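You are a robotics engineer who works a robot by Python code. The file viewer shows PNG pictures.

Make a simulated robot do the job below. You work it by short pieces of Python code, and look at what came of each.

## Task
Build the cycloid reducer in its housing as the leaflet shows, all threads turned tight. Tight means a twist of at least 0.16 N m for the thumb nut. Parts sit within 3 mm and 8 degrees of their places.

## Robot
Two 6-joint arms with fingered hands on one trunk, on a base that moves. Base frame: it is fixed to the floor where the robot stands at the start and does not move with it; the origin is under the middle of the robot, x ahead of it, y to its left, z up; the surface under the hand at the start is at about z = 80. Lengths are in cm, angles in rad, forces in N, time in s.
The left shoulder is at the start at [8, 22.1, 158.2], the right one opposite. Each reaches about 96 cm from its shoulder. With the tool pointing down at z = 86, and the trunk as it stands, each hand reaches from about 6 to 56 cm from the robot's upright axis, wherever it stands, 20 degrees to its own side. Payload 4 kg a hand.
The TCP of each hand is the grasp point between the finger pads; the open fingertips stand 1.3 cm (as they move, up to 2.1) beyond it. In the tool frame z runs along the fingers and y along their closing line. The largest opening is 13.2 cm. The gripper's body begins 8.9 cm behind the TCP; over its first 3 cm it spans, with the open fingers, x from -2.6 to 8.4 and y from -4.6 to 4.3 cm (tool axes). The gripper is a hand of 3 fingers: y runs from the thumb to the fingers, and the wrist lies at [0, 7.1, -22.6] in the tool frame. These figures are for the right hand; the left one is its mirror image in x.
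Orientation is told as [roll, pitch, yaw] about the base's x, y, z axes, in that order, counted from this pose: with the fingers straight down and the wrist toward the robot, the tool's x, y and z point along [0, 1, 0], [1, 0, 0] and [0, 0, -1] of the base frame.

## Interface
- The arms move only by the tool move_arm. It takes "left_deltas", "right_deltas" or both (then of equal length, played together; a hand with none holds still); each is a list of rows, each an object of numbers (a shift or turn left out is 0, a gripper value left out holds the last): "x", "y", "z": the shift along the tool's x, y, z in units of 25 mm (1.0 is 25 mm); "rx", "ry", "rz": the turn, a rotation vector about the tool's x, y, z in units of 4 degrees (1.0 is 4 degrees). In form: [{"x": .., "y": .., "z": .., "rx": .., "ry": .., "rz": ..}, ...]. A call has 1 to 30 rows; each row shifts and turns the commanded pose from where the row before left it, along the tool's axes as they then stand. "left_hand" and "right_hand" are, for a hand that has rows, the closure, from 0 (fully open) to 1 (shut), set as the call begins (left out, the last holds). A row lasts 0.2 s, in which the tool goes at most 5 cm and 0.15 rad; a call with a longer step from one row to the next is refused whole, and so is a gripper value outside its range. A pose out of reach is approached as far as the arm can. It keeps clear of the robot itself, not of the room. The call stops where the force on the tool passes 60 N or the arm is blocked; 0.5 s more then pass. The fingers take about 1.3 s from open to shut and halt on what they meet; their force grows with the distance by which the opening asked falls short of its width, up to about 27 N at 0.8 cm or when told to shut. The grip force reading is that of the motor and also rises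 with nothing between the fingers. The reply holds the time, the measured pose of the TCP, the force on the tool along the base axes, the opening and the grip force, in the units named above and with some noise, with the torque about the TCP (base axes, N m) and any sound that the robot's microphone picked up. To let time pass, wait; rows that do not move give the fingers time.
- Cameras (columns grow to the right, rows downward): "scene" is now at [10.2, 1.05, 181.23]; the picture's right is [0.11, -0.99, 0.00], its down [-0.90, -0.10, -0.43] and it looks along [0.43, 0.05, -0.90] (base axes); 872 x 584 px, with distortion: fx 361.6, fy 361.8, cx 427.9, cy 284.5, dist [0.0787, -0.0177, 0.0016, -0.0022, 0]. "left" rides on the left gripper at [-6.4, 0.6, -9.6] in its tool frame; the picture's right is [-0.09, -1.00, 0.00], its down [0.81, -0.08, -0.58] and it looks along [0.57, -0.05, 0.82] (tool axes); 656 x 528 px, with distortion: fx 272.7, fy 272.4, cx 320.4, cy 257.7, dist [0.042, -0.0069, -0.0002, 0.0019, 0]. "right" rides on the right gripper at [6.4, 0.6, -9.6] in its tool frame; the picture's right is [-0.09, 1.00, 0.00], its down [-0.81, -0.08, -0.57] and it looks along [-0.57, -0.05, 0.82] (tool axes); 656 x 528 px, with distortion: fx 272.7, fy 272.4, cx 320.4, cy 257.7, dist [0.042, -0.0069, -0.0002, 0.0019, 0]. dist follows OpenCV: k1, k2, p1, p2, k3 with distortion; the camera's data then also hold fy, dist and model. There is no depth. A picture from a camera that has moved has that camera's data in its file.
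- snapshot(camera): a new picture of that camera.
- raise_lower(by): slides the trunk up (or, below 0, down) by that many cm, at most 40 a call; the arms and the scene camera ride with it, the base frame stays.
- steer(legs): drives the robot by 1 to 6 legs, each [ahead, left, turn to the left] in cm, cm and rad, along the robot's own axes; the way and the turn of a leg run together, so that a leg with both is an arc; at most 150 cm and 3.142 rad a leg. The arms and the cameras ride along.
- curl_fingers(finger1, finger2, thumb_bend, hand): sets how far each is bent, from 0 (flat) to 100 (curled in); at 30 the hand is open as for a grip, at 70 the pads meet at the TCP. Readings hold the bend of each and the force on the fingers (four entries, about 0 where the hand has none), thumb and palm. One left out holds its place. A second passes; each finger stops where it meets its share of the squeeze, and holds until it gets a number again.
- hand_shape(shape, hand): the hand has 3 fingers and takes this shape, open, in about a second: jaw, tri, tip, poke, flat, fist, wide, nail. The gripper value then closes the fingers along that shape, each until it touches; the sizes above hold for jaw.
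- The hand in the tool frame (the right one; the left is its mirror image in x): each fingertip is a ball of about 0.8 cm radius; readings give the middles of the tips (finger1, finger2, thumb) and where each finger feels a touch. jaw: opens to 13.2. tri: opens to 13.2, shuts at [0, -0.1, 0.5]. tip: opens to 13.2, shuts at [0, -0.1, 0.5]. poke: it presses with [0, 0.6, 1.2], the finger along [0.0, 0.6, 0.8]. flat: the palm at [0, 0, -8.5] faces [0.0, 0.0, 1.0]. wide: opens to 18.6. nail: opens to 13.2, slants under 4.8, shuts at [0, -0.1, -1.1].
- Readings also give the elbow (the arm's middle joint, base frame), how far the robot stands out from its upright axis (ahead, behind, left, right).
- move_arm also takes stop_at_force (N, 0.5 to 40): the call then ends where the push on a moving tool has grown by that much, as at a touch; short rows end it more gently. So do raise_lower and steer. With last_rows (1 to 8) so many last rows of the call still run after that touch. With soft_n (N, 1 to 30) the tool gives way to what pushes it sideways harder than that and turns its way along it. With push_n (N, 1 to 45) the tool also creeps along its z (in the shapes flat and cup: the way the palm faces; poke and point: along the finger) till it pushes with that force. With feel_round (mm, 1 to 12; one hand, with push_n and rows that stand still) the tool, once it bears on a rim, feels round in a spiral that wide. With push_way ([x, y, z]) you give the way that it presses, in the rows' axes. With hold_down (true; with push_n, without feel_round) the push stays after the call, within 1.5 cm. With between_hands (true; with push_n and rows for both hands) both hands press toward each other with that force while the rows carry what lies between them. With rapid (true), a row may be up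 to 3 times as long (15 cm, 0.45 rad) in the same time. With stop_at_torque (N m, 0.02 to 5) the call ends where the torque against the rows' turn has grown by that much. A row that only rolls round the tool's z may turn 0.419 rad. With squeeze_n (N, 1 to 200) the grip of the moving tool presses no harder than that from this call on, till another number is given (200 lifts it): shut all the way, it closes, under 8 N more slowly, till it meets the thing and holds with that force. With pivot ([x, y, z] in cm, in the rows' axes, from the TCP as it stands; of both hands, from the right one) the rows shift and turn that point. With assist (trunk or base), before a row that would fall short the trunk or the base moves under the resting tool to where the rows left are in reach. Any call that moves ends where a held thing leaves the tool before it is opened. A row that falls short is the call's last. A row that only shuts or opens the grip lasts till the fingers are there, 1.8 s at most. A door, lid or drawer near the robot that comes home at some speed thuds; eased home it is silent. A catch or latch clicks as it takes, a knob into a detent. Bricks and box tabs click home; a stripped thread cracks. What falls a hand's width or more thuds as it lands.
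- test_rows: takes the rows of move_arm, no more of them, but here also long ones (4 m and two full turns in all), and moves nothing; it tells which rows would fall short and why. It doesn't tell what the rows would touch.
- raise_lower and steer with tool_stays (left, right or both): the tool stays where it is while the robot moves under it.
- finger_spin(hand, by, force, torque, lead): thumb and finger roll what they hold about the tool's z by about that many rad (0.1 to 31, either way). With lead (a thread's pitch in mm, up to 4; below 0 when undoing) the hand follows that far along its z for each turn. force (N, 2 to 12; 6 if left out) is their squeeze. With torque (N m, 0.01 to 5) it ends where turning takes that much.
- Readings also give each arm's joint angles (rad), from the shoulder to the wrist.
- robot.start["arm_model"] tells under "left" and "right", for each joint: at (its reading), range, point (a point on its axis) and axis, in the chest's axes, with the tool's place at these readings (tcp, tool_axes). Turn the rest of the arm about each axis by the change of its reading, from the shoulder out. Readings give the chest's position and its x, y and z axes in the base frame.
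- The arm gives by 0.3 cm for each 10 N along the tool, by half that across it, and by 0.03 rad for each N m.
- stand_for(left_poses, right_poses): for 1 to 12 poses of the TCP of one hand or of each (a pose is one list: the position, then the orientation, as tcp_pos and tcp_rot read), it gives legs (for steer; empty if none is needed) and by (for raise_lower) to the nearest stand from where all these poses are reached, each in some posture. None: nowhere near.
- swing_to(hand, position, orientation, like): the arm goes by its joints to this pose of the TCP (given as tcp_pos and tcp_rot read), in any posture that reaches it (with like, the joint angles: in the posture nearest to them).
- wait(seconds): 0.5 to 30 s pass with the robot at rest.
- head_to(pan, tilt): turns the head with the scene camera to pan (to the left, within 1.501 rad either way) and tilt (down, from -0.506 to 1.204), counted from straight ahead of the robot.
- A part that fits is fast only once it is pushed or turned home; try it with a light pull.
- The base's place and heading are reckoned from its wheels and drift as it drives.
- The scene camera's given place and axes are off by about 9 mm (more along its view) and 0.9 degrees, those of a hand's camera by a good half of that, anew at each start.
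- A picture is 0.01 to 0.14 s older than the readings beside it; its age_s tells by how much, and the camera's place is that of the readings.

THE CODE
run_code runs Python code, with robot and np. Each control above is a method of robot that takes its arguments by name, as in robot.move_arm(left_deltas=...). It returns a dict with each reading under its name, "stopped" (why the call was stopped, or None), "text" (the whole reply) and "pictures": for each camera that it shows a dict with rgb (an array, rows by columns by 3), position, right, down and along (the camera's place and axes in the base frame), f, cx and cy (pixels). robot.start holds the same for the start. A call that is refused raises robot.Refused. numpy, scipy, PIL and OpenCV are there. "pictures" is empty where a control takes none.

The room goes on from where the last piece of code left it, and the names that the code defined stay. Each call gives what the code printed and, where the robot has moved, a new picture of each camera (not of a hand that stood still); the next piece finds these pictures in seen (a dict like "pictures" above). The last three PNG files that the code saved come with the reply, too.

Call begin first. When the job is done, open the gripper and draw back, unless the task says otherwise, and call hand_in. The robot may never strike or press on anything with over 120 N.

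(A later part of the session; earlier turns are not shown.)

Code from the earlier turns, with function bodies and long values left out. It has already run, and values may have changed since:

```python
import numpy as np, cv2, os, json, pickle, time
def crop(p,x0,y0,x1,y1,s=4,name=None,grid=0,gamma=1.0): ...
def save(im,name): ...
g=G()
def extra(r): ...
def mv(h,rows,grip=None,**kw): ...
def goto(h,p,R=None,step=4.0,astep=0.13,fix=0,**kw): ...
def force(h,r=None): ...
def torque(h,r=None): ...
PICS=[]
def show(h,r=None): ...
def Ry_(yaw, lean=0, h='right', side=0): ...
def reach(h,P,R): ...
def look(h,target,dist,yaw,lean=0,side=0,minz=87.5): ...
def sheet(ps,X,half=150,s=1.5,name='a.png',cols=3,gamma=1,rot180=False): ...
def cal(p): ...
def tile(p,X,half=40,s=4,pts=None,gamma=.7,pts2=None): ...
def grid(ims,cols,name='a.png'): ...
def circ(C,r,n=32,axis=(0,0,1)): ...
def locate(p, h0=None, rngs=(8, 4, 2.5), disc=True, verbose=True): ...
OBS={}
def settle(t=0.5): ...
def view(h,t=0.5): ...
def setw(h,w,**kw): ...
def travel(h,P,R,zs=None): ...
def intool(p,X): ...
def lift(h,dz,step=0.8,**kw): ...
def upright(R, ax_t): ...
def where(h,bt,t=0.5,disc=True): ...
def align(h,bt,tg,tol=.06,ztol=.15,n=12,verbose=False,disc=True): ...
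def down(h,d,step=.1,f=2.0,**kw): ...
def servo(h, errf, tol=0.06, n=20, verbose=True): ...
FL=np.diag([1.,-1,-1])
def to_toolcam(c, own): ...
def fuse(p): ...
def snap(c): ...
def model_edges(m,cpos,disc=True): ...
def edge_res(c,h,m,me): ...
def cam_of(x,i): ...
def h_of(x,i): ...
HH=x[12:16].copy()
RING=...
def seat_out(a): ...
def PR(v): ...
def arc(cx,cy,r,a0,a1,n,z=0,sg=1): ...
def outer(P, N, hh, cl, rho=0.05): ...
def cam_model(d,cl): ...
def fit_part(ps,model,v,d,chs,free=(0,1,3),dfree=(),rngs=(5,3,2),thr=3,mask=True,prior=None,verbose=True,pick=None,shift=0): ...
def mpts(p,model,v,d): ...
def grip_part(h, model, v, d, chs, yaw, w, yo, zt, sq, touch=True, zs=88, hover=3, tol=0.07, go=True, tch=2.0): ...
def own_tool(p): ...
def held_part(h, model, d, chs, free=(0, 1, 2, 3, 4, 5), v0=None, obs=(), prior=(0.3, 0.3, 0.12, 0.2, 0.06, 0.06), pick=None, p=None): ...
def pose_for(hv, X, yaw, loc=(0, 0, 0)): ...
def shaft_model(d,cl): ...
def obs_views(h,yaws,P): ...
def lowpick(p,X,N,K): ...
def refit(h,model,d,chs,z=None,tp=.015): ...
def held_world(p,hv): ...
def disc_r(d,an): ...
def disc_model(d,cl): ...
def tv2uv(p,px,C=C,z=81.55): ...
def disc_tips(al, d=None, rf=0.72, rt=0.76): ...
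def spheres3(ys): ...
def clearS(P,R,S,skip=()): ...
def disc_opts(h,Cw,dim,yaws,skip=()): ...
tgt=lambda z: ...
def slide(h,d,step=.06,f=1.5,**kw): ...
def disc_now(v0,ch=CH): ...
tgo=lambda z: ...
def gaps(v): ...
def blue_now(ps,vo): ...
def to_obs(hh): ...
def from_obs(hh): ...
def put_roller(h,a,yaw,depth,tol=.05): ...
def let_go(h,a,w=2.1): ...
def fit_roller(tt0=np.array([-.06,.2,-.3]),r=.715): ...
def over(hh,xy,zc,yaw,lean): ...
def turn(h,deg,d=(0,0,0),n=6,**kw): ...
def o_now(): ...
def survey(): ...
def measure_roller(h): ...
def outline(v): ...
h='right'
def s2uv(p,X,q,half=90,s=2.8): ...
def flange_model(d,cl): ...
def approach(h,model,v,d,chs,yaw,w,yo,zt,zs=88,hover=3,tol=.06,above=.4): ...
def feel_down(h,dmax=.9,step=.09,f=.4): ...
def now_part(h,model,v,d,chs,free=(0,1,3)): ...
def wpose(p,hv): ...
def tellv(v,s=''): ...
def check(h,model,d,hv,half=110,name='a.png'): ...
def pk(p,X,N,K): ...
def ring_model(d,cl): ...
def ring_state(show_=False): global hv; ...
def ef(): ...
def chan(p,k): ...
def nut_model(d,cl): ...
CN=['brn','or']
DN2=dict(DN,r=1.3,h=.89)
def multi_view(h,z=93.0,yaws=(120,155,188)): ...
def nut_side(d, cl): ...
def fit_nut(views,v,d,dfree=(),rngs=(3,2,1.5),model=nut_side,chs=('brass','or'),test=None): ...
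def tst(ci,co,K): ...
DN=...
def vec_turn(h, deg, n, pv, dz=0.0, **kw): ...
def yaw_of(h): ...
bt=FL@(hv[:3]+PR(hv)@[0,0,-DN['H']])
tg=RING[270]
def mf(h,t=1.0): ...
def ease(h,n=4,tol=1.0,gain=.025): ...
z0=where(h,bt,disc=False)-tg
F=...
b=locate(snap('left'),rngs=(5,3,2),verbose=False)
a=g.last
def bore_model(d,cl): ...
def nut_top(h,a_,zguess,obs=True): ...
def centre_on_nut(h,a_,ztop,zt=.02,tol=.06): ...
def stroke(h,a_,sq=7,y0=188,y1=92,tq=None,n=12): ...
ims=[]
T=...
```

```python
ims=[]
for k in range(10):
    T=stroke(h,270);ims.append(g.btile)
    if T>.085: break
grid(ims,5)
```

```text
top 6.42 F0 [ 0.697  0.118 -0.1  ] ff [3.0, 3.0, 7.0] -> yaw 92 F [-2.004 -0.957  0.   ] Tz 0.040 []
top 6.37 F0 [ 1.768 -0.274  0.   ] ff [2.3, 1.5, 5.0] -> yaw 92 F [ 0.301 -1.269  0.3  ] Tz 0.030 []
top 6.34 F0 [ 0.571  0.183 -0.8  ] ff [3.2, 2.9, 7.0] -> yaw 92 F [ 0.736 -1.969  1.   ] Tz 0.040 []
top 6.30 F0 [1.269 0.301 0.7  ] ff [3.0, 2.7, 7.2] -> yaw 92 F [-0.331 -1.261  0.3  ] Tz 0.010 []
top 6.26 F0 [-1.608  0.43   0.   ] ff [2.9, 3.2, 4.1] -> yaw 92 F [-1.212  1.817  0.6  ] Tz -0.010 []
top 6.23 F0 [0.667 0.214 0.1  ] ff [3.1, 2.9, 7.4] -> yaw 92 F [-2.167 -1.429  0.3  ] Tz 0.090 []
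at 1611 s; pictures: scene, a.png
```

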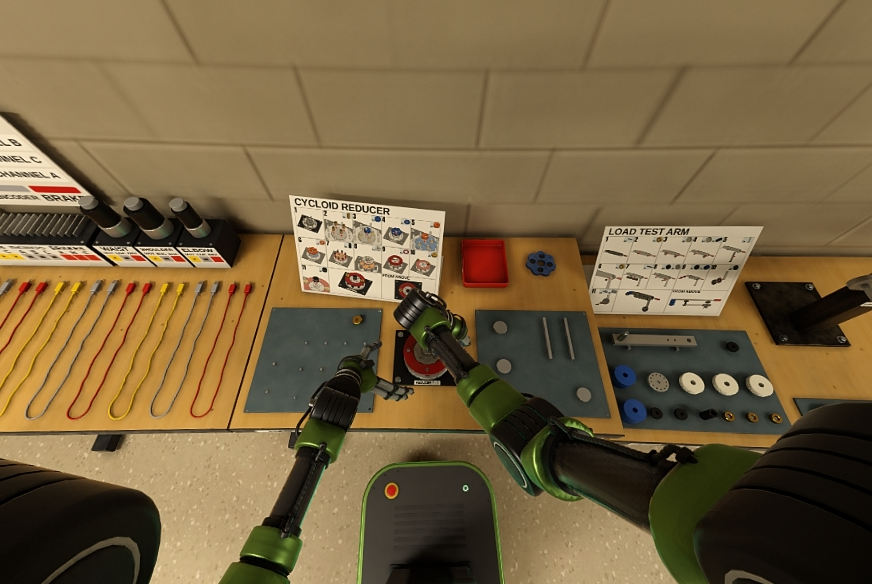

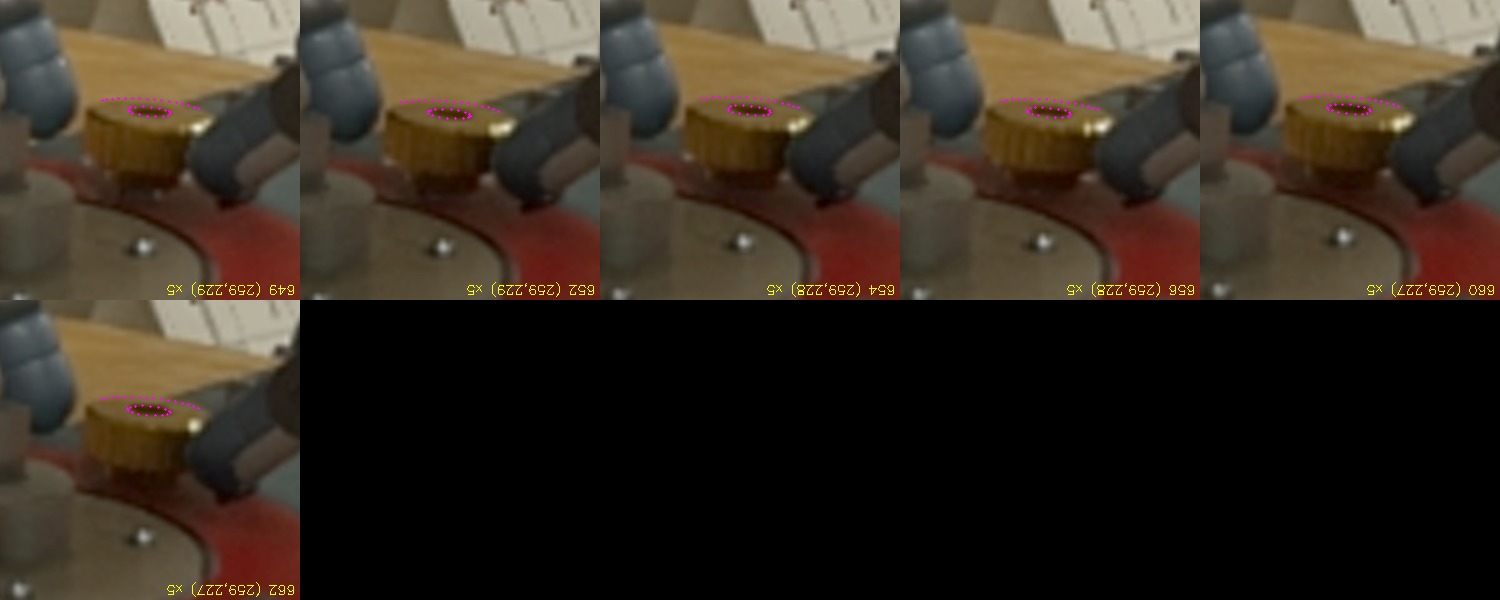

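```python
def tz(h,n=6):
    T=[];F=[]
    for i in range(n): settle();T.append(torque(h)[2]);F.append(force(h))
    return float(np.mean(T)),float(np.std(T)/np.sqrt(n)),np.mean(F,0)
def regrip(h,a_,sq,y0=188,y1=92):
    s=1 if h=='right' else -1;pv=[-.03*s,.1,.5];ya=y0 if h=='right' else 360-y1
    setw(h,2.9);d=ya-yaw_of(h)
    if abs(d)>1: vec_turn(h,d,int(abs(d)/8)+1,pv)
    settle();g.nz=nut_top(h,a_,g.nz);centre_on_nut(h,a_,g.nz);g.t0=tz(h,8)[0]
    mv(h,[{}],1.0,squeeze_n=sq);settle(1.0);print('top %.2f'%(g.nz-HH[2]),'free torque %.3f'%g.t0);ease(h,3,1.5);show(h);print(g.st.get(h+'_touch'));return pv
def tighten(h,pv,goal=.22,step=4,maxturn=60):
    done=0;ims=[]
    while done<maxturn:
        r=vec_turn(h,-step,2,pv);done+=step;t,sd,F=tz(h,4)
        if t>goal-.05: t,sd,F=tz(h,8);step=2
        print('turned %d'%done,'Tz %.3f +- %.3f'%(t,sd),F,[e for e in extra(r) if 'joints allow' not in e])
        ims.append(cv2.resize(snap(h)['rgb'][205:295,280:370],(270,270),interpolation=cv2.INTER_CUBIC))
        if t>=goal: break
    grid(ims[-12:],min(6,len(ims)));return t
pv=regrip(h,270,16)
t=tighten(h,pv)
```

```text
top 6.22 free torque 0.004
eased [0.891 0.496 0.   ] [-0.035  0.01   0.01 ]
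right t 1625.1 pos [55.14 -6.4  87.23] rpy [   1.8    1.4 -171.9] F [0.9 0.5 0. ] T [-0.03  0.01  0.01] w 1.79 gf 16.1 ff [7.0, 7.3, 0.0, 0.0, 14.7, 0.0] []
[[0.9, 1.08, 0.46], [-0.92, 1.08, 0.48], [0.04, -1.15, 0.38]]
turned 4 Tz 0.115 +- 0.011 [ 1.217 -0.686 -0.075] []
turned 8 Tz 0.190 +- 0.006 [ 0.835 -0.927  0.075] []
turned 10 Tz 0.209 +- 0.009 [ 0.619 -0.458 -2.788] []
turned 12 Tz 0.241 +- 0.008 [ 2.667 -1.114 -1.312] []
at 1650 s; pictures: scene, right, a.png
```

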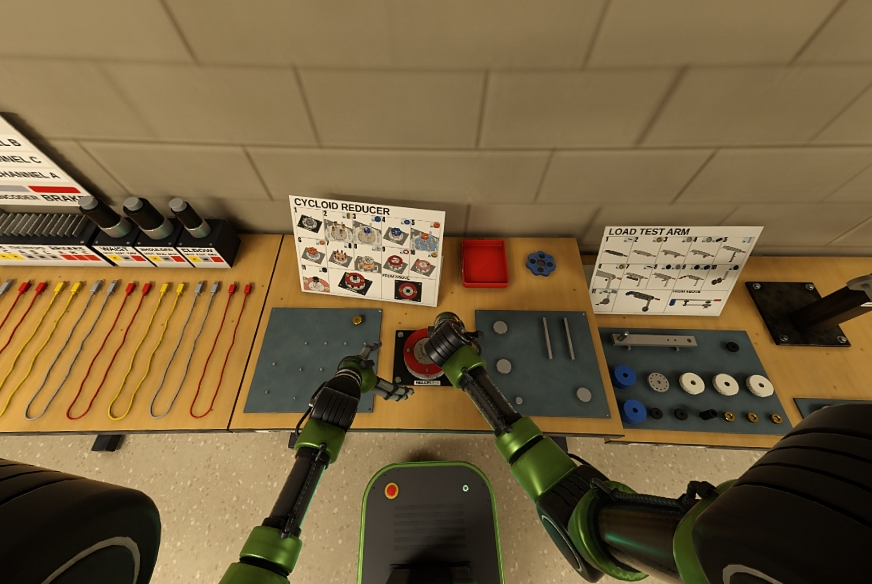

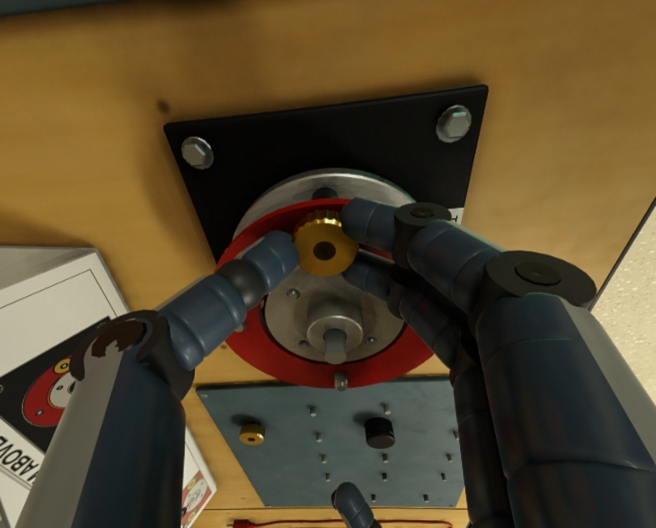

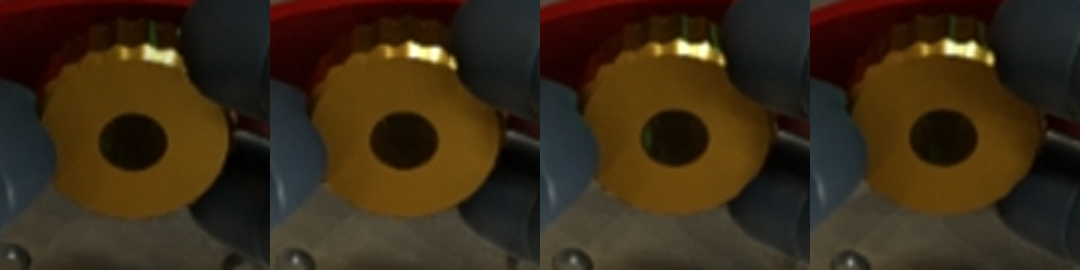

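```python
setw(h,3.0);settle();show(h);lift(h,6,.6);OBS['nut270']=(*RING[270][:2],HH[2]+6.22,1.27)
travel('right',[53,-8,93],Ry_(150,0,'right'));to_obs('right');from_obs('left');h='left'
b=locate(snap('right'),rngs=(5,3,2),verbose=False);save(tile(b,RING[270],50,8)[::-1,::-1],'b.png')
X=np.array([66.7,18.85,82.14]);R=Ry_(-125,0,h)
travel(h,X+[0,0,4.2],R,93);setw(h,3.3);p=view(h)
vn,_=fit_part([p],nut_model,np.r_[X,0,0,0],DN2,CN,(0,1),rngs=(12,7,4,2));vn,_=fit_part([p],nut_model,vn,DN2,CN,(0,1,2),rngs=(2,2))
save(tile(p,X,50,6,mpts(p,nut_model,vn,DN2)),'a.png')
```

```text
right t 1651.8 pos [55.19 -6.44 87.28] rpy [  1.8   1.5 176. ] F [-0.1 -0.3  0.4] T [ 0.01 -0.01 -0.04] w 3.02 gf 0.1 ff [0.0, 0.0, 0.0, 0.1, 0.0, 0.1] []
pos [66.836 19.001 82.14 ] yaw 0.0 tilt [0. 0.] {} [(68, 0.23)]
pos [66.812 19.013 82.198] yaw 0.0 tilt [0. 0.] {} [(68, 0.25)]
at 1668 s; pictures: scene, right, left, b.png, a.png
```

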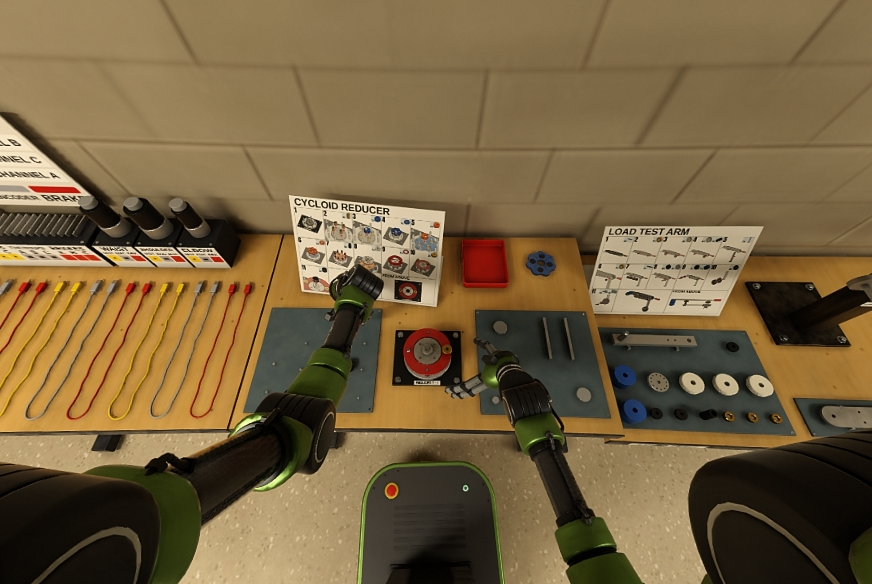

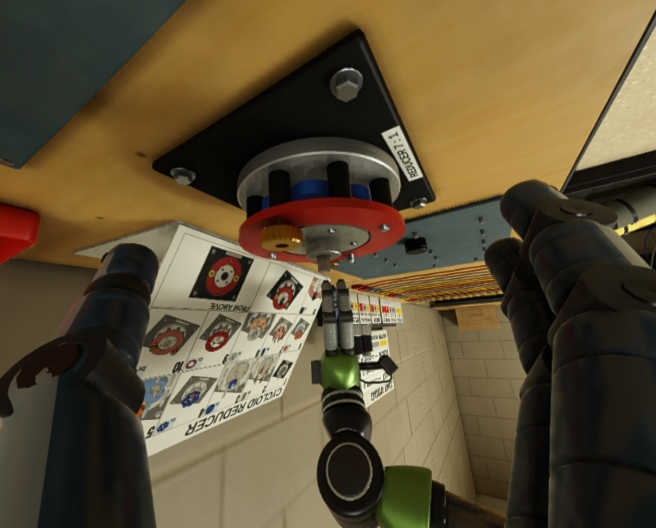

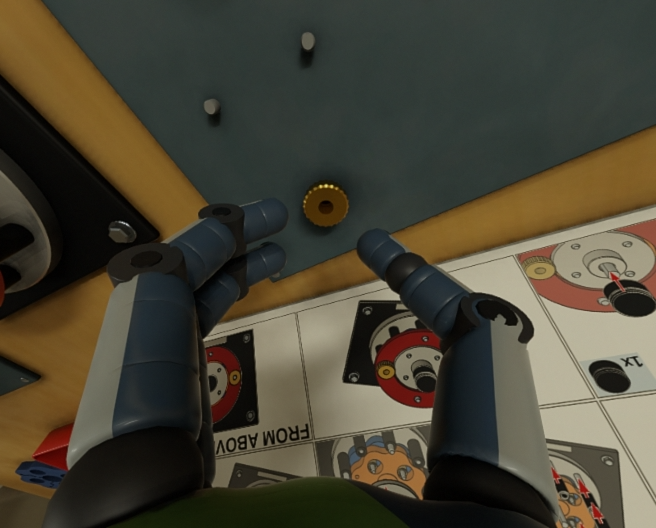

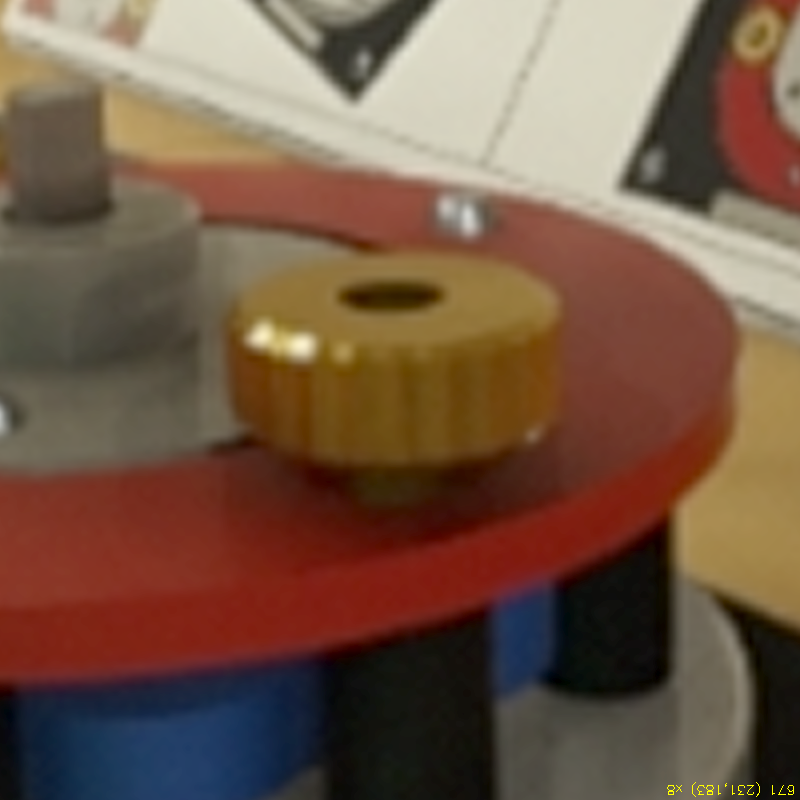

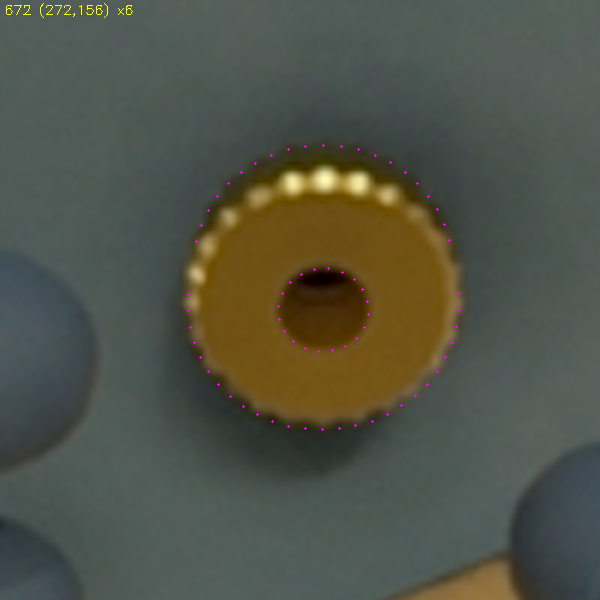

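```python
vn[2]=82.14;g.half=55
v=approach(h,nut_model,vn,DN2,CN,-125,3.3,.12,vn[2]+.05,zs=86,hover=3,tol=.06,above=0)
v=now_part(h,nut_model,v,DN2,CN,(0,1,2))
if abs(g.tt[2]-.08)>.12: down(h,g.tt[2]-.08,.1,0) if g.tt[2]>.08 else lift(h,.08-g.tt[2]);v=now_part(h,nut_model,v,DN2,CN,(0,1,2))
r=mv(h,[{}],1.0,squeeze_n=7);r=settle();show(h);print(r[h+'_fingertips'],r.get(h+'_touch'))
lift(h,2.5,.4);r=settle();show(h);hv=held_part(h,nut_model,DN2,CN,free=(0,1,2,4,5))
grid([cv2.resize(i,(400,400)) for i in g.ims],len(g.ims),'b.png');OBS.pop('n1',None);OBS.pop('n2',None)
if 1.5<r[h+'_gripper_width']<2.2:
    own,ps=multi_view(h)
    hv,_=fit_nut(own[-1:]+ps,np.r_[hv[:2],hv[2]+.08,0,0,0],DN,(),chs=('brn','or'),test=tst)
```

```text
pos [66.879 19.056 82.14 ] yaw 0.2 tilt [0. 0.] {} [(68, 0.24)]
in tool [-0.066  0.114 -0.   ] yaw 0.1 tilt [0. 0.] [(68, 0.2)]
left t 1674.8 pos [66.97 19.04 82.25] rpy [  -0.1   -0.1 -125.3] F [0.7 0.  0.4] T [0.03 0.02 0.01] w 2.04 gf 6.0 ff [2.7, 2.0, 0.0, 0.0, 4.8, 0.0] []
[[-1.23, 1.79, 0.47], [1.18, 1.7, 0.48], [-0.01, -1.76, 0.27]] [[-0.83, 1.22, 0.5], [0.7, 1.33, 0.46], [-0.08, -1.1, 0.36]]
left t 1677.8 pos [66.99 19.14 84.74] rpy [  -0.1   -0.1 -125.3] F [-0.5 -0.3 -1.2] T [ 0.03 -0.01  0.01] w 1.87 gf 6.5 ff [3.0, 2.8, 0.0, 0.0, 5.8, 0.0] []
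pos [-0.069 -0.187 -0.013] yaw 35.4 tilt [-1.309  0.14 ] {} [(48, 0.2)]
93 [-0.019  0.009 -0.077] 59
86 [-0.012 -0.058  0.042] 62
65 [-0.012 -0.057 -0.036] 74
pos [-0.073 -0.187  0.006] tilt [-0.023 -0.982] {} [(30, 0.18), (28, 0.26), (35, 0.38), (42, 0.31)]
at 1688 s; pictures: scene, left, b.png, a.png
```

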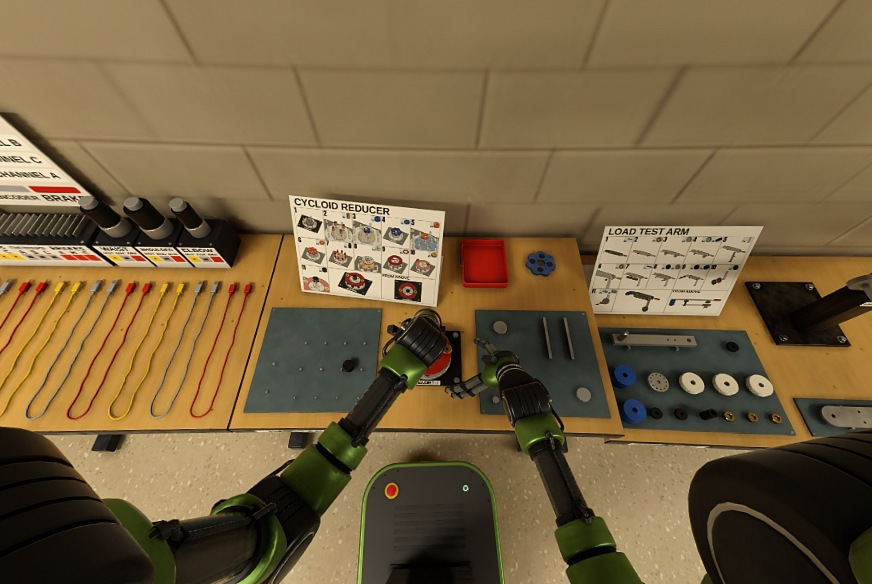

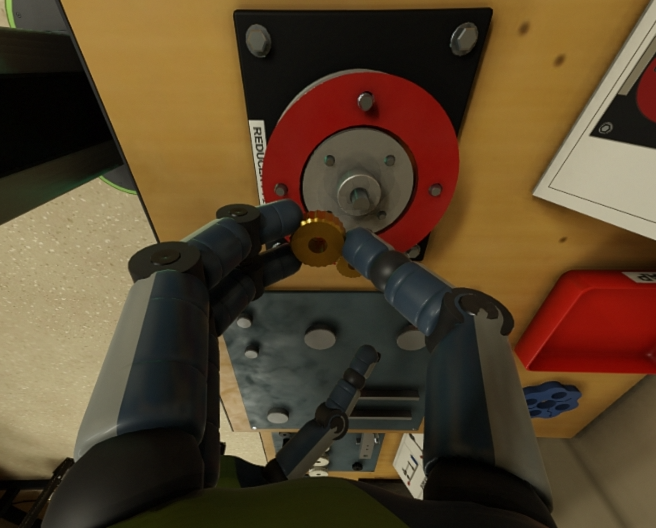

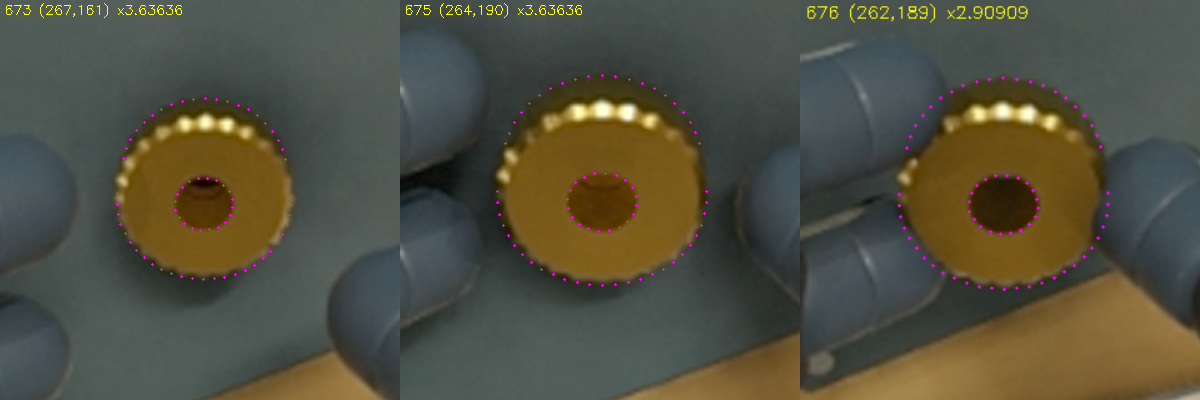

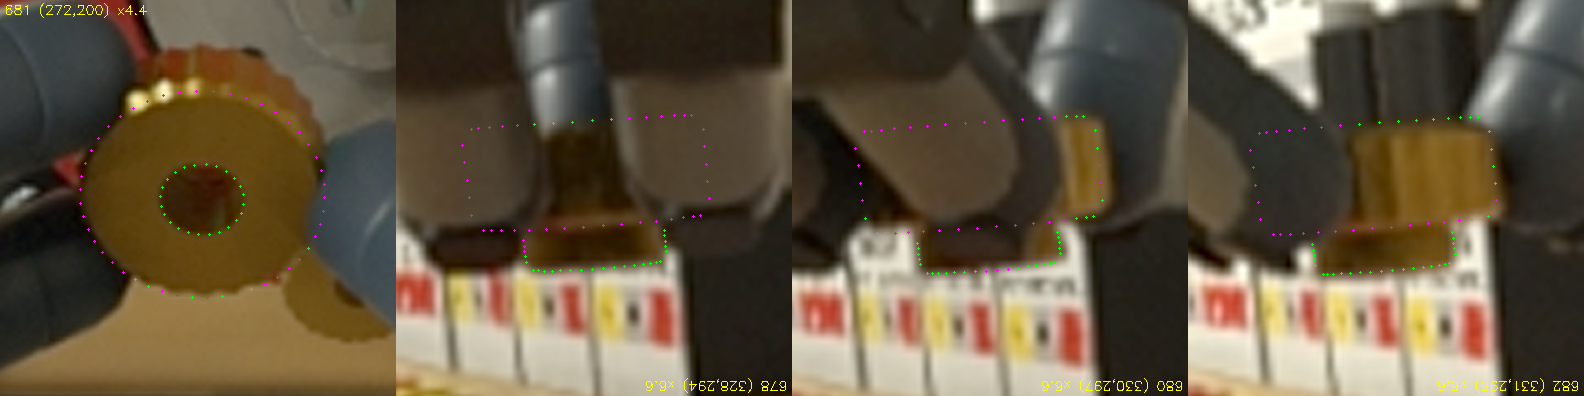

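```python
bt=FL@(hv[:3]+PR(hv)@[0,0,-DN['H']]);tt=FL@hv[:3];print(bt)
tg=RING[90];R=upright(Ry_(-93,0,h),bt-tt)
print([round(reach(h,tg+[0,0,z],Ry_(y,0,h)),2) for z in (1,5) for y in(-92,-188)])
travel(h,tg+[0,0,3.5]-R@bt,R);goto(h,tg+[0,0,.6]-R@bt,R,step=.6,stop_at_force=3.5)
align(h,bt,tg+[0,0,.3],.035,n=20,disc=False)
r=down(h,.75,.05,3.0);r=settle();B=where(h,bt,disc=False);print('bottom',B-tg);show(h);ease(h)
for k in range(3):
    r=vec_turn(h,-31,5,bt,push_n=2);F,T=mf(h);print('yaw %.1f'%yaw_of(h),F,T,[e for e in extra(r) if 'joints allow' not in e],where(h,bt,disc=False)-tg)
    if T[2]>.1: break
    if np.hypot(*F[:2])>2: ease(h)
for k in range(4):
    lift(h,.08,.08);F,T=mf(h);print('lift',k,F,T,where(h,bt,disc=False)-tg)
    if F[2]<-2.0: break
b=locate(snap('right'),rngs=(5,3,2),verbose=False);a=g.last
grid([tile(a,tg+[0,0,1.2],60,5),tile(b,tg,40,7.5,pts=circ(tg,.39,12))[::-1,::-1]],2)
```

```text
[-0.072  0.162  1.458]
[0.27, 0.36, 0.16, 0.31]
aligned [0.014 0.033 0.032] edges 74 rms 0.10
STOPPED: stopped in row 13 (left hand): the force on the tool changed by as much as was asked; the commanded pose now lies on the row's line, as far along as the tool got
bottom [ 0.003 -0.019 -0.035]
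left t 1699.3 pos [55.58  4.07 87.72] rpy [  0.2  -1.2 -93. ] F [-0.  -0.9  0.4] T [ 0.04  0.01 -0.02] w 1.83 gf 7.5 ff [4.3, 3.0, 0.0, 0.0, 5.3, 0.0] []
eased [ 0.023 -0.728  0.1  ] [ 0.009 -0.029 -0.01 ]
yaw 235.8 [ 0.073 -1.867  2.2  ] [ 0.003 -0.01   0.03 ] [] [-0.011  0.001 -0.094]
yaw 204.9 [ 0.321 -2.312  1.2  ] [-0.006  0.019  0.02 ] [] [ 0.002  0.024 -0.066]
eased [0.  0.  1.8] [0.01  0.035 0.05 ]
yaw 173.8 [-1.165 -2.263  1.   ] [-0.022 -0.028  0.05 ] [] [-0.073 -0.034 -0.368]
eased [ 0.244 -0.762  1.9  ] [0.003 0.022 0.02 ]
lift 0 [ 0.385  0.438 -0.4  ] [0.026 0.019 0.02 ] [-0.085 -0.059 -0.324]
lift 1 [ 0.956  0.621 -1.8  ] [-0.032  0.     0.05 ] [-0.096 -0.057 -0.327]
lift 2 [-0.568  0.133 -3.6  ] [ 0.003 -0.01   0.04 ] [-0.087 -0.052 -0.288]
at 1721 s; pictures: scene, left, a.png
```

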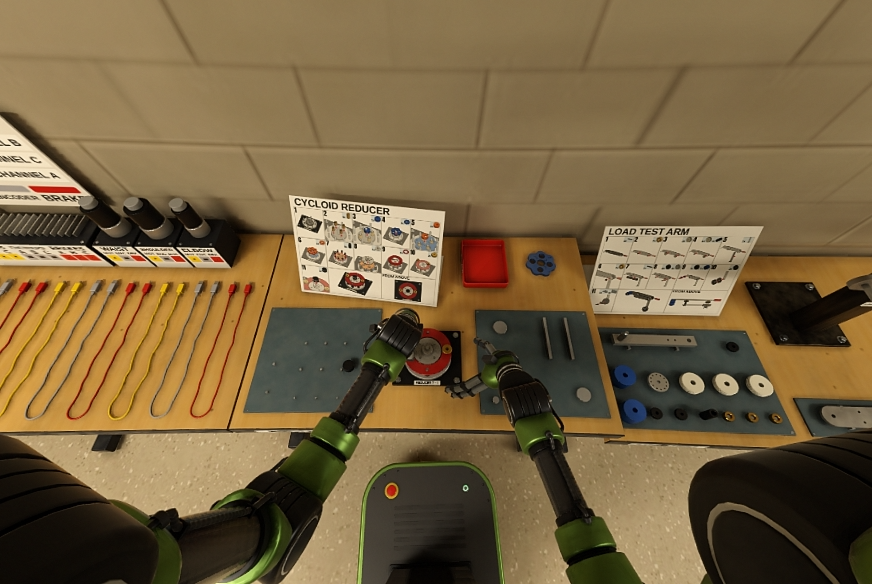

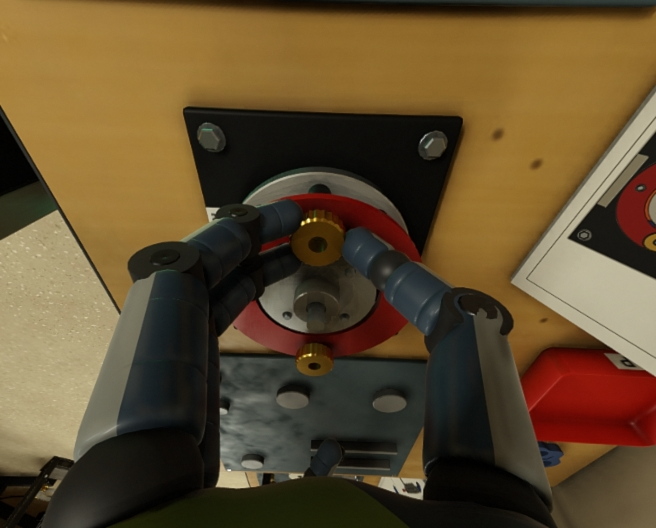

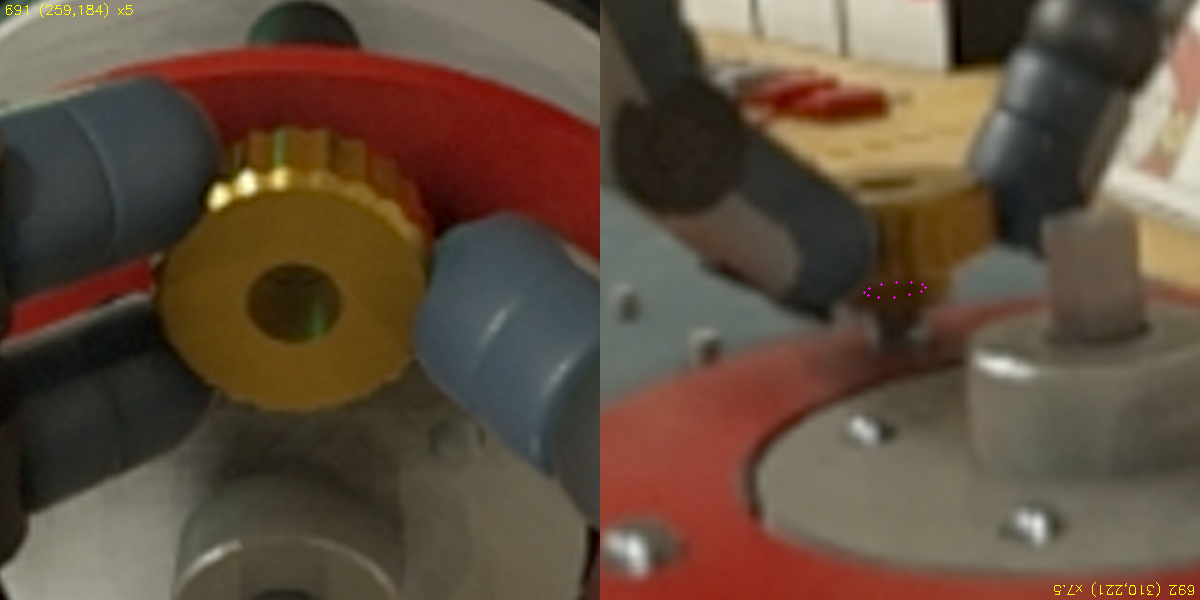

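```python
NT={'left':np.array([-.04,.15,.14]),'right':np.array([-.03,.1,.14])}
def centre_on_nut(h,a_,ztop,tol=.06):
    def ef():
        p=view(h);v,_=fit_part([p],bore_model,np.r_[RING[a_][:2],ztop,0,0,0]+np.r_[g.off,0,0,0],DN,['or'],(0,1),rngs=(6,3,1.5),verbose=False,mask=False)
        g.pv=p;g.bq=g.fitq;return intool(p,v[:3])-NT[h]
    return servo(h,ef,np.array([tol,tol,.12]),12,False)
def back_left(h='left',a_=90,ya=-92):
    pv=NT[h];setw(h,2.9);settle();g.nz=nut_top(h,a_,g.nz-.03)
    R=Ry_(ya,0,h);X=np.r_[RING[a_][:2],g.nz]+g.off;goto(h,X-R@pv,R,astep=.14);centre_on_nut(h,a_,g.nz)
def stroke_left(sq=7):
    h='left';back_left();mv(h,[{}],1.0,squeeze_n=sq);F0,T0=mf(h,.5);ff=g.st[h+'_finger forces']
    if np.hypot(*F0[:2])>2.5: ease(h,3,1.5)
    r=vec_turn(h,-96,12,NT[h],dz=-.03);F,T=mf(h)
    print('top %.2f'%(g.nz-HH[2]),g.bq,'F0',F0,'ff',[ff[i] for i in(0,1,4)],'-> yaw %.0f'%yaw_of(h),'F',F,'Tz %.3f'%T[2],[e for e in extra(r) if 'joints allow' not in e])
    return T[2]
g.off=np.array([-.01,.0,-.02]);g.nz=HH[2]+6.84;ims=[]
down(h,.14,.07,0)
for k in range(4):
    T=stroke_left();ims.append(g.btile)
    if T>.085: break
grid(ims,len(ims))
```

```text
top 6.84 [(24, 0.07)] F0 [ 0.187 -0.255  0.   ] ff [3.3, 2.6, 6.1] -> yaw 172 F [-1.085 -3.498  0.7  ] Tz 0.050 []
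top 6.80 [(24, 0.07)] F0 [ 0.659 -0.419  0.   ] ff [3.6, 2.7, 6.7] -> yaw 172 F [ 0.168 -1.836  0.   ] Tz 0.030 []
top 6.76 [(24, 0.08)] F0 [-0.309  0.636  0.4  ] ff [3.3, 2.2, 6.0] -> yaw 172 F [-0.823 -0.054  0.   ] Tz 0.070 []
top 6.74 [(24, 0.09)] F0 [-0.442  0.068  0.7  ] ff [3.2, 1.9, 5.7] -> yaw 172 F [-0.818 -2.362  0.   ] Tz 0.060 []
at 1768 s; pictures: scene, a.png
```

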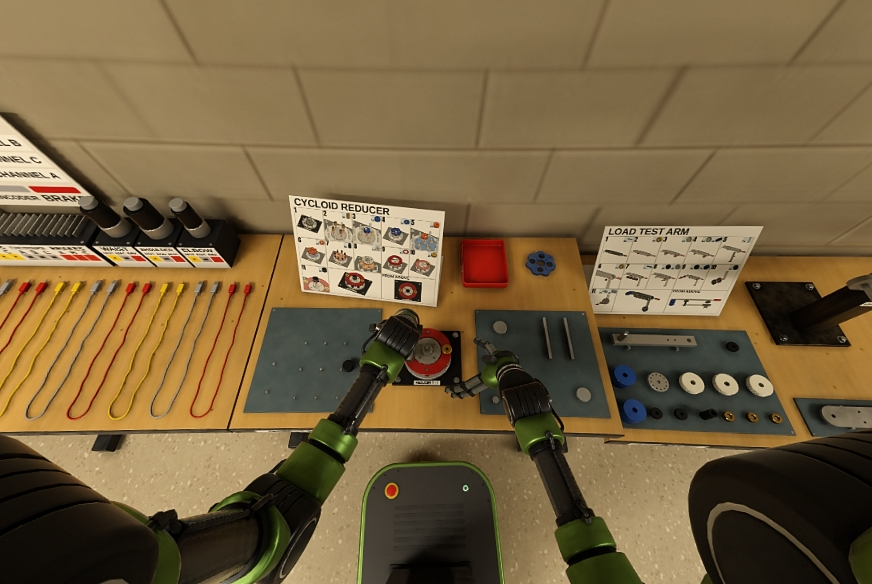

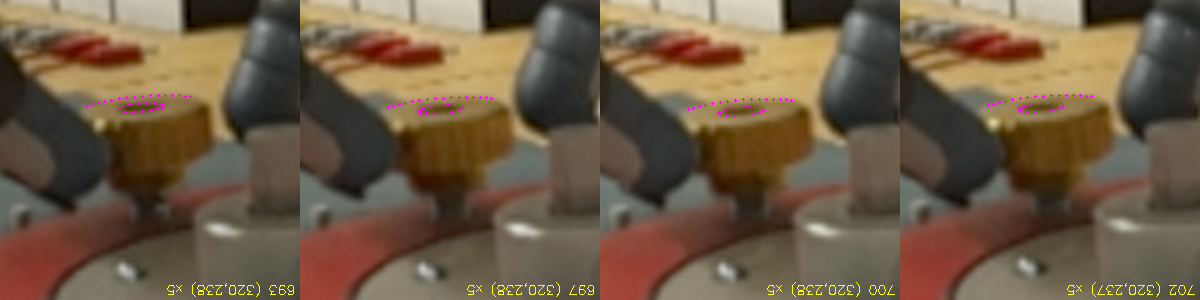

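```python
ims=[]
for k in range(18):
    T=stroke_left();ims.append(g.btile)
    if T>.085:
        t,sd,F=tz(h,5);print('mean torque %.3f'%t)
        if t>.08: break
grid(ims[-10:],5)
```

```text
top 6.70 [(24, 0.06)] F0 [-0.115  1.013  0.1  ] ff [2.7, 2.6, 6.7] -> yaw 172 F [ 0.891  0.496 -0.2  ] Tz 0.040 []
top 6.66 [(24, 0.14)] F0 [-0.122  0.381  0.1  ] ff [2.9, 2.2, 6.0] -> yaw 172 F [-0.098 -2.972  0.2  ] Tz 0.030 []
top 6.64 [(24, 0.09)] F0 [-0.19  -0.061  0.2  ] ff [2.4, 2.0, 4.4] -> yaw 172 F [ 0.096 -2.594 -0.1  ] Tz 0.020 []
top 6.60 [(24, 0.06)] F0 [ 0.263  0.819 -0.4  ] ff [3.2, 2.2, 5.9] -> yaw 172 F [-1.005 -2.107 -0.4  ] Tz 0.030 []
top 6.57 [(24, 0.06)] F0 [ 0.286  0.092 -0.7  ] ff [4.4, 3.0, 7.5] -> yaw 172 F [-0.423 -0.975  0.3  ] Tz 0.030 []
top 6.54 [(24, 0.05)] F0 [ 0.72  -0.609 -0.2  ] ff [3.1, 2.4, 6.5] -> yaw 172 F [-1.016 -3.056  0.6  ] Tz 0.060 []
top 6.50 [(24, 0.06)] F0 [-0.027  0.411  0.   ] ff [2.8, 1.9, 5.7] -> yaw 172 F [ 0.057 -0.507 -1.   ] Tz 0.000 []
top 6.48 [(24, 0.06)] F0 [-0.297 -1.04   0.1  ] ff [3.9, 2.1, 6.2] -> yaw 172 F [ 0.195 -2.248 -0.1  ] Tz 0.010 []
top 6.44 [(24, 0.05)] F0 [ 0.697  0.118 -0.1  ] ff [2.4, 3.3, 6.2] -> yaw 172 F [ 0.241 -3.703 -0.2  ] Tz 0.020 []
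top 6.42 [(24, 0.11)] F0 [-0.442  0.068  0.6  ] ff [2.6, 1.3, 4.3] -> yaw 172 F [-0.54  -2.903  0.7  ] Tz 0.040 []
top 6.38 [(24, 0.05)] F0 [-0.19  -0.061 -0.4  ] ff [2.9, 2.6, 5.2] -> yaw 172 F [-0.655 -1.89   0.3  ] Tz 0.000 []
top 6.35 [(24, 0.06)] F0 [ 0.613  1.036 -0.8  ] ff [3.4, 2.9, 7.4] -> yaw 172 F [-2.784 -2.782  0.9  ] Tz 0.010 []
top 6.32 [(24, 0.06)] F0 [ 0.068  0.442 -0.6  ] ff [3.9, 3.2, 7.2] -> yaw 172 F [ 0.442 -0.068  0.4  ] Tz 0.050 []
top 6.29 [(24, 0.07)] F0 [ 0.625 -0.64  -1.3  ] ff [2.3, 3.0, 6.0] -> yaw 172 F [-0.251 -2.495  0.4  ] Tz 0.030 []
top 6.26 [(24, 0.08)] F0 [ 0.823  0.054 -0.2  ] ff [2.6, 2.9, 5.2] -> yaw 172 F [ -1.981 -12.5     0.6  ] Tz 0.180 []
mean torque 0.202
at 1959 s; pictures: scene, left, a.png
```

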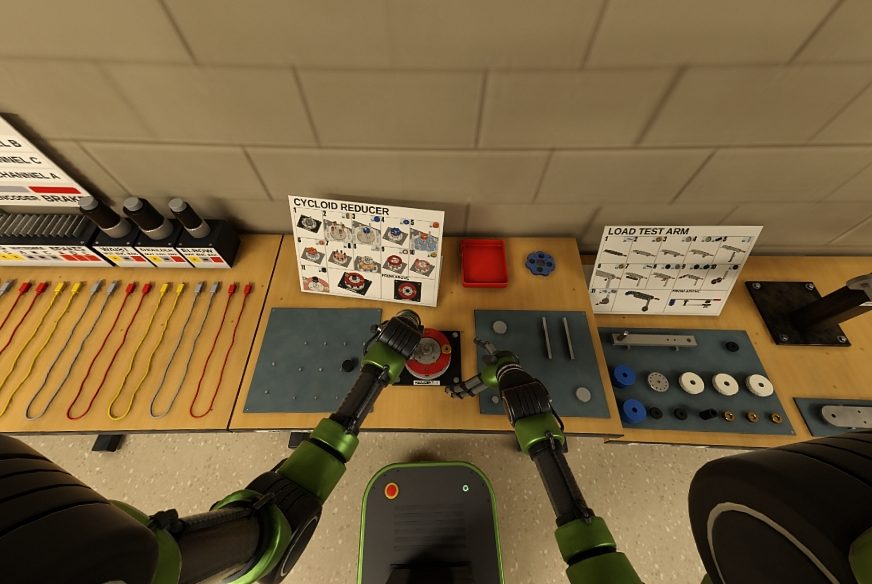

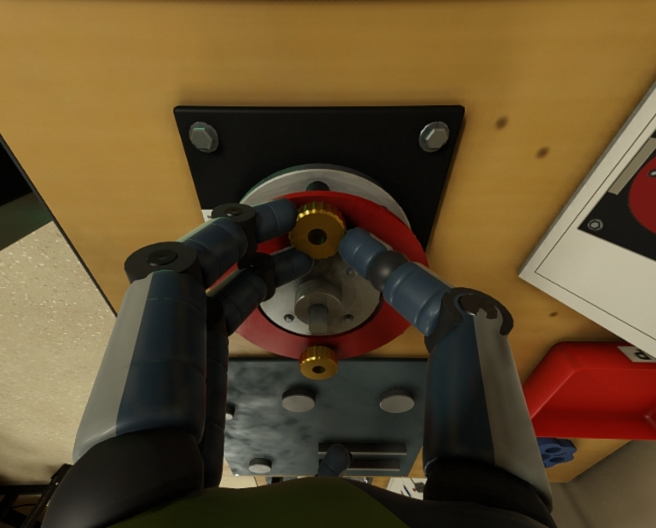

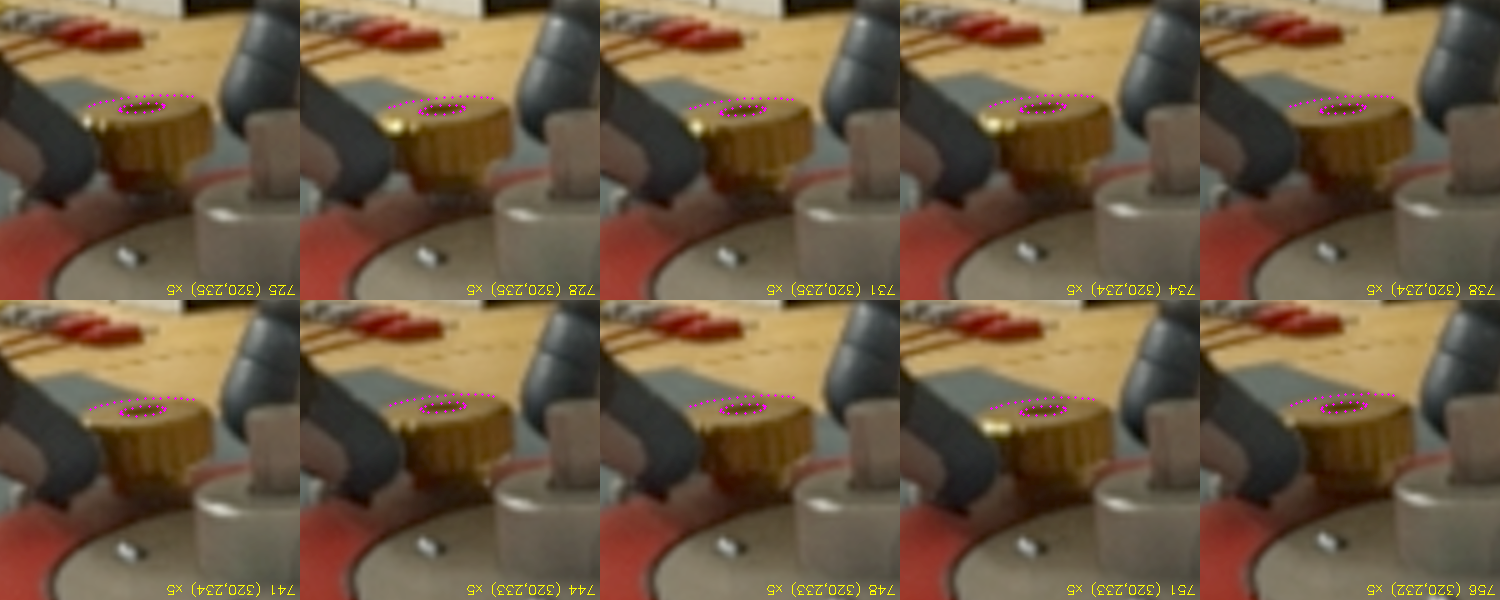

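```python
setw(h,3.2);settle(1.0);show(h);print(g.st[h+'_fingertips'])
g.nz+=.0;back_left(ya=-150);g.t0=tz(h,8)[0]
mv(h,[{}],1.0,squeeze_n=16);settle(1.0);print('top %.2f'%(g.nz-HH[2]),'free torque %.3f'%g.t0);ease(h,3,1.5);show(h);print(g.st.get(h+'_touch'))
t=tighten(h,NT[h],maxturn=30)
```

```text
left t 1962.8 pos [55.7   3.49 87.24] rpy [  0.3  -0.1 171.9] F [-0.5  0.6 -0.7] T [ 0.   -0.01  0.01] w 3.17 gf 0.0 ff [0.0, 0.1, 0.0, 0.0, 0.0, 0.1] []
[[-1.15, 2.47, 0.47], [1.24, 2.42, 0.44], [-0.05, -2.53, 0.36]]
top 6.25 free torque 0.005
eased [-0.111  1.33   0.7  ] [0.01  0.035 0.02 ]
left t 1981.9 pos [55.69  3.95 87.13] rpy [  -0.1    0.1 -150.2] F [-0.1  1.3  0.7] T [0.01 0.03 0.02] w 1.83 gf 16.1 ff [7.5, 7.2, 0.1, 0.0, 14.4, 0.0] []
[[-0.92, 1.09, 0.45], [0.91, 1.12, 0.53], [0.03, -1.07, 0.28]]
turned 4 Tz 0.117 +- 0.006 [-0.905  1.023 -0.   ] []
turned 8 Tz 0.200 +- 0.007 [-0.299  1.506  0.125] []
turned 10 Tz 0.216 +- 0.010 [ 0.649  1.048 -0.063] []
turned 12 Tz 0.244 +- 0.003 [ 0.325  0.787 -0.087] []
at 2006 s; pictures: scene, left, a.png
```

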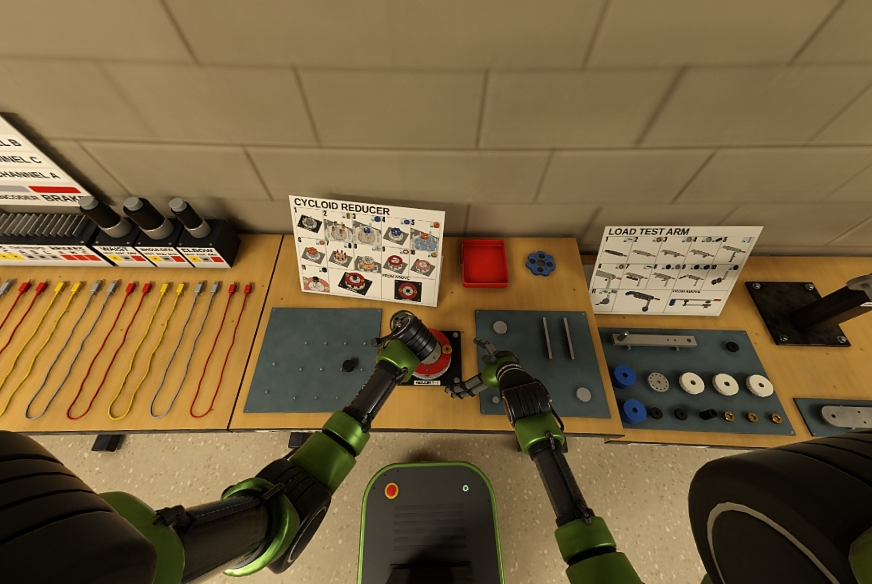

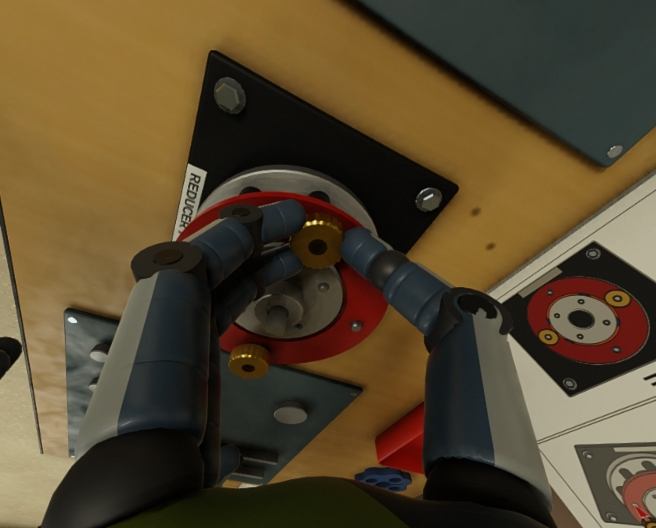

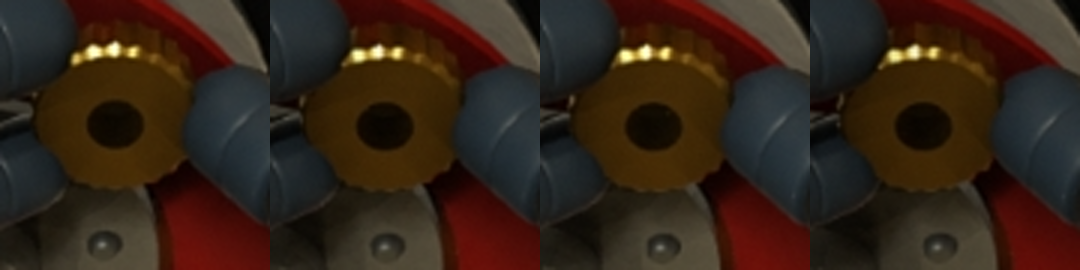

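```python
setw(h,3.0);settle();show(h);lift(h,6,.6);OBS['nut90']=(*RING[90][:2],HH[2]+6.25,1.27)
save(crop(PICS[672],500,205,656,410,6)[::-1,::-1],'b.png')
setw(h,13.2);KC=np.array([53.4,20.25,81.6]);KV=[]
travel(h,[52,20,93],Ry_(-140,0,h))
for yaw,lean,dist in((-150,0,16),(-140,-20,15),(-95,0,16),(-65,15,18),(-110,30,20)):
    p=look(h,KC,dist,yaw,lean,minz=83.5)
    if p is not None: KV.append(cal(p))
sheet(KV,KC,50,5,gamma=.55)
```

```text
left t 2007.3 pos [55.69  3.94 87.15] rpy [  -0.3    0.1 -162.4] F [-0.3  0.1 -0.8] T [0. 0. 0.] w 3.04 gf 0.1 ff [0.0, 0.0, 0.0, 0.0, 0.0, 0.0] []
skip -140 -20 [52.58  20.994 84.874] 0.7497538273054329 83.446459138987
skip -110 30 [45.998 22.519 84.99 ] 0.646740281569026 83.15681045306769
at 2020 s; pictures: scene, left, b.png, a.png
```

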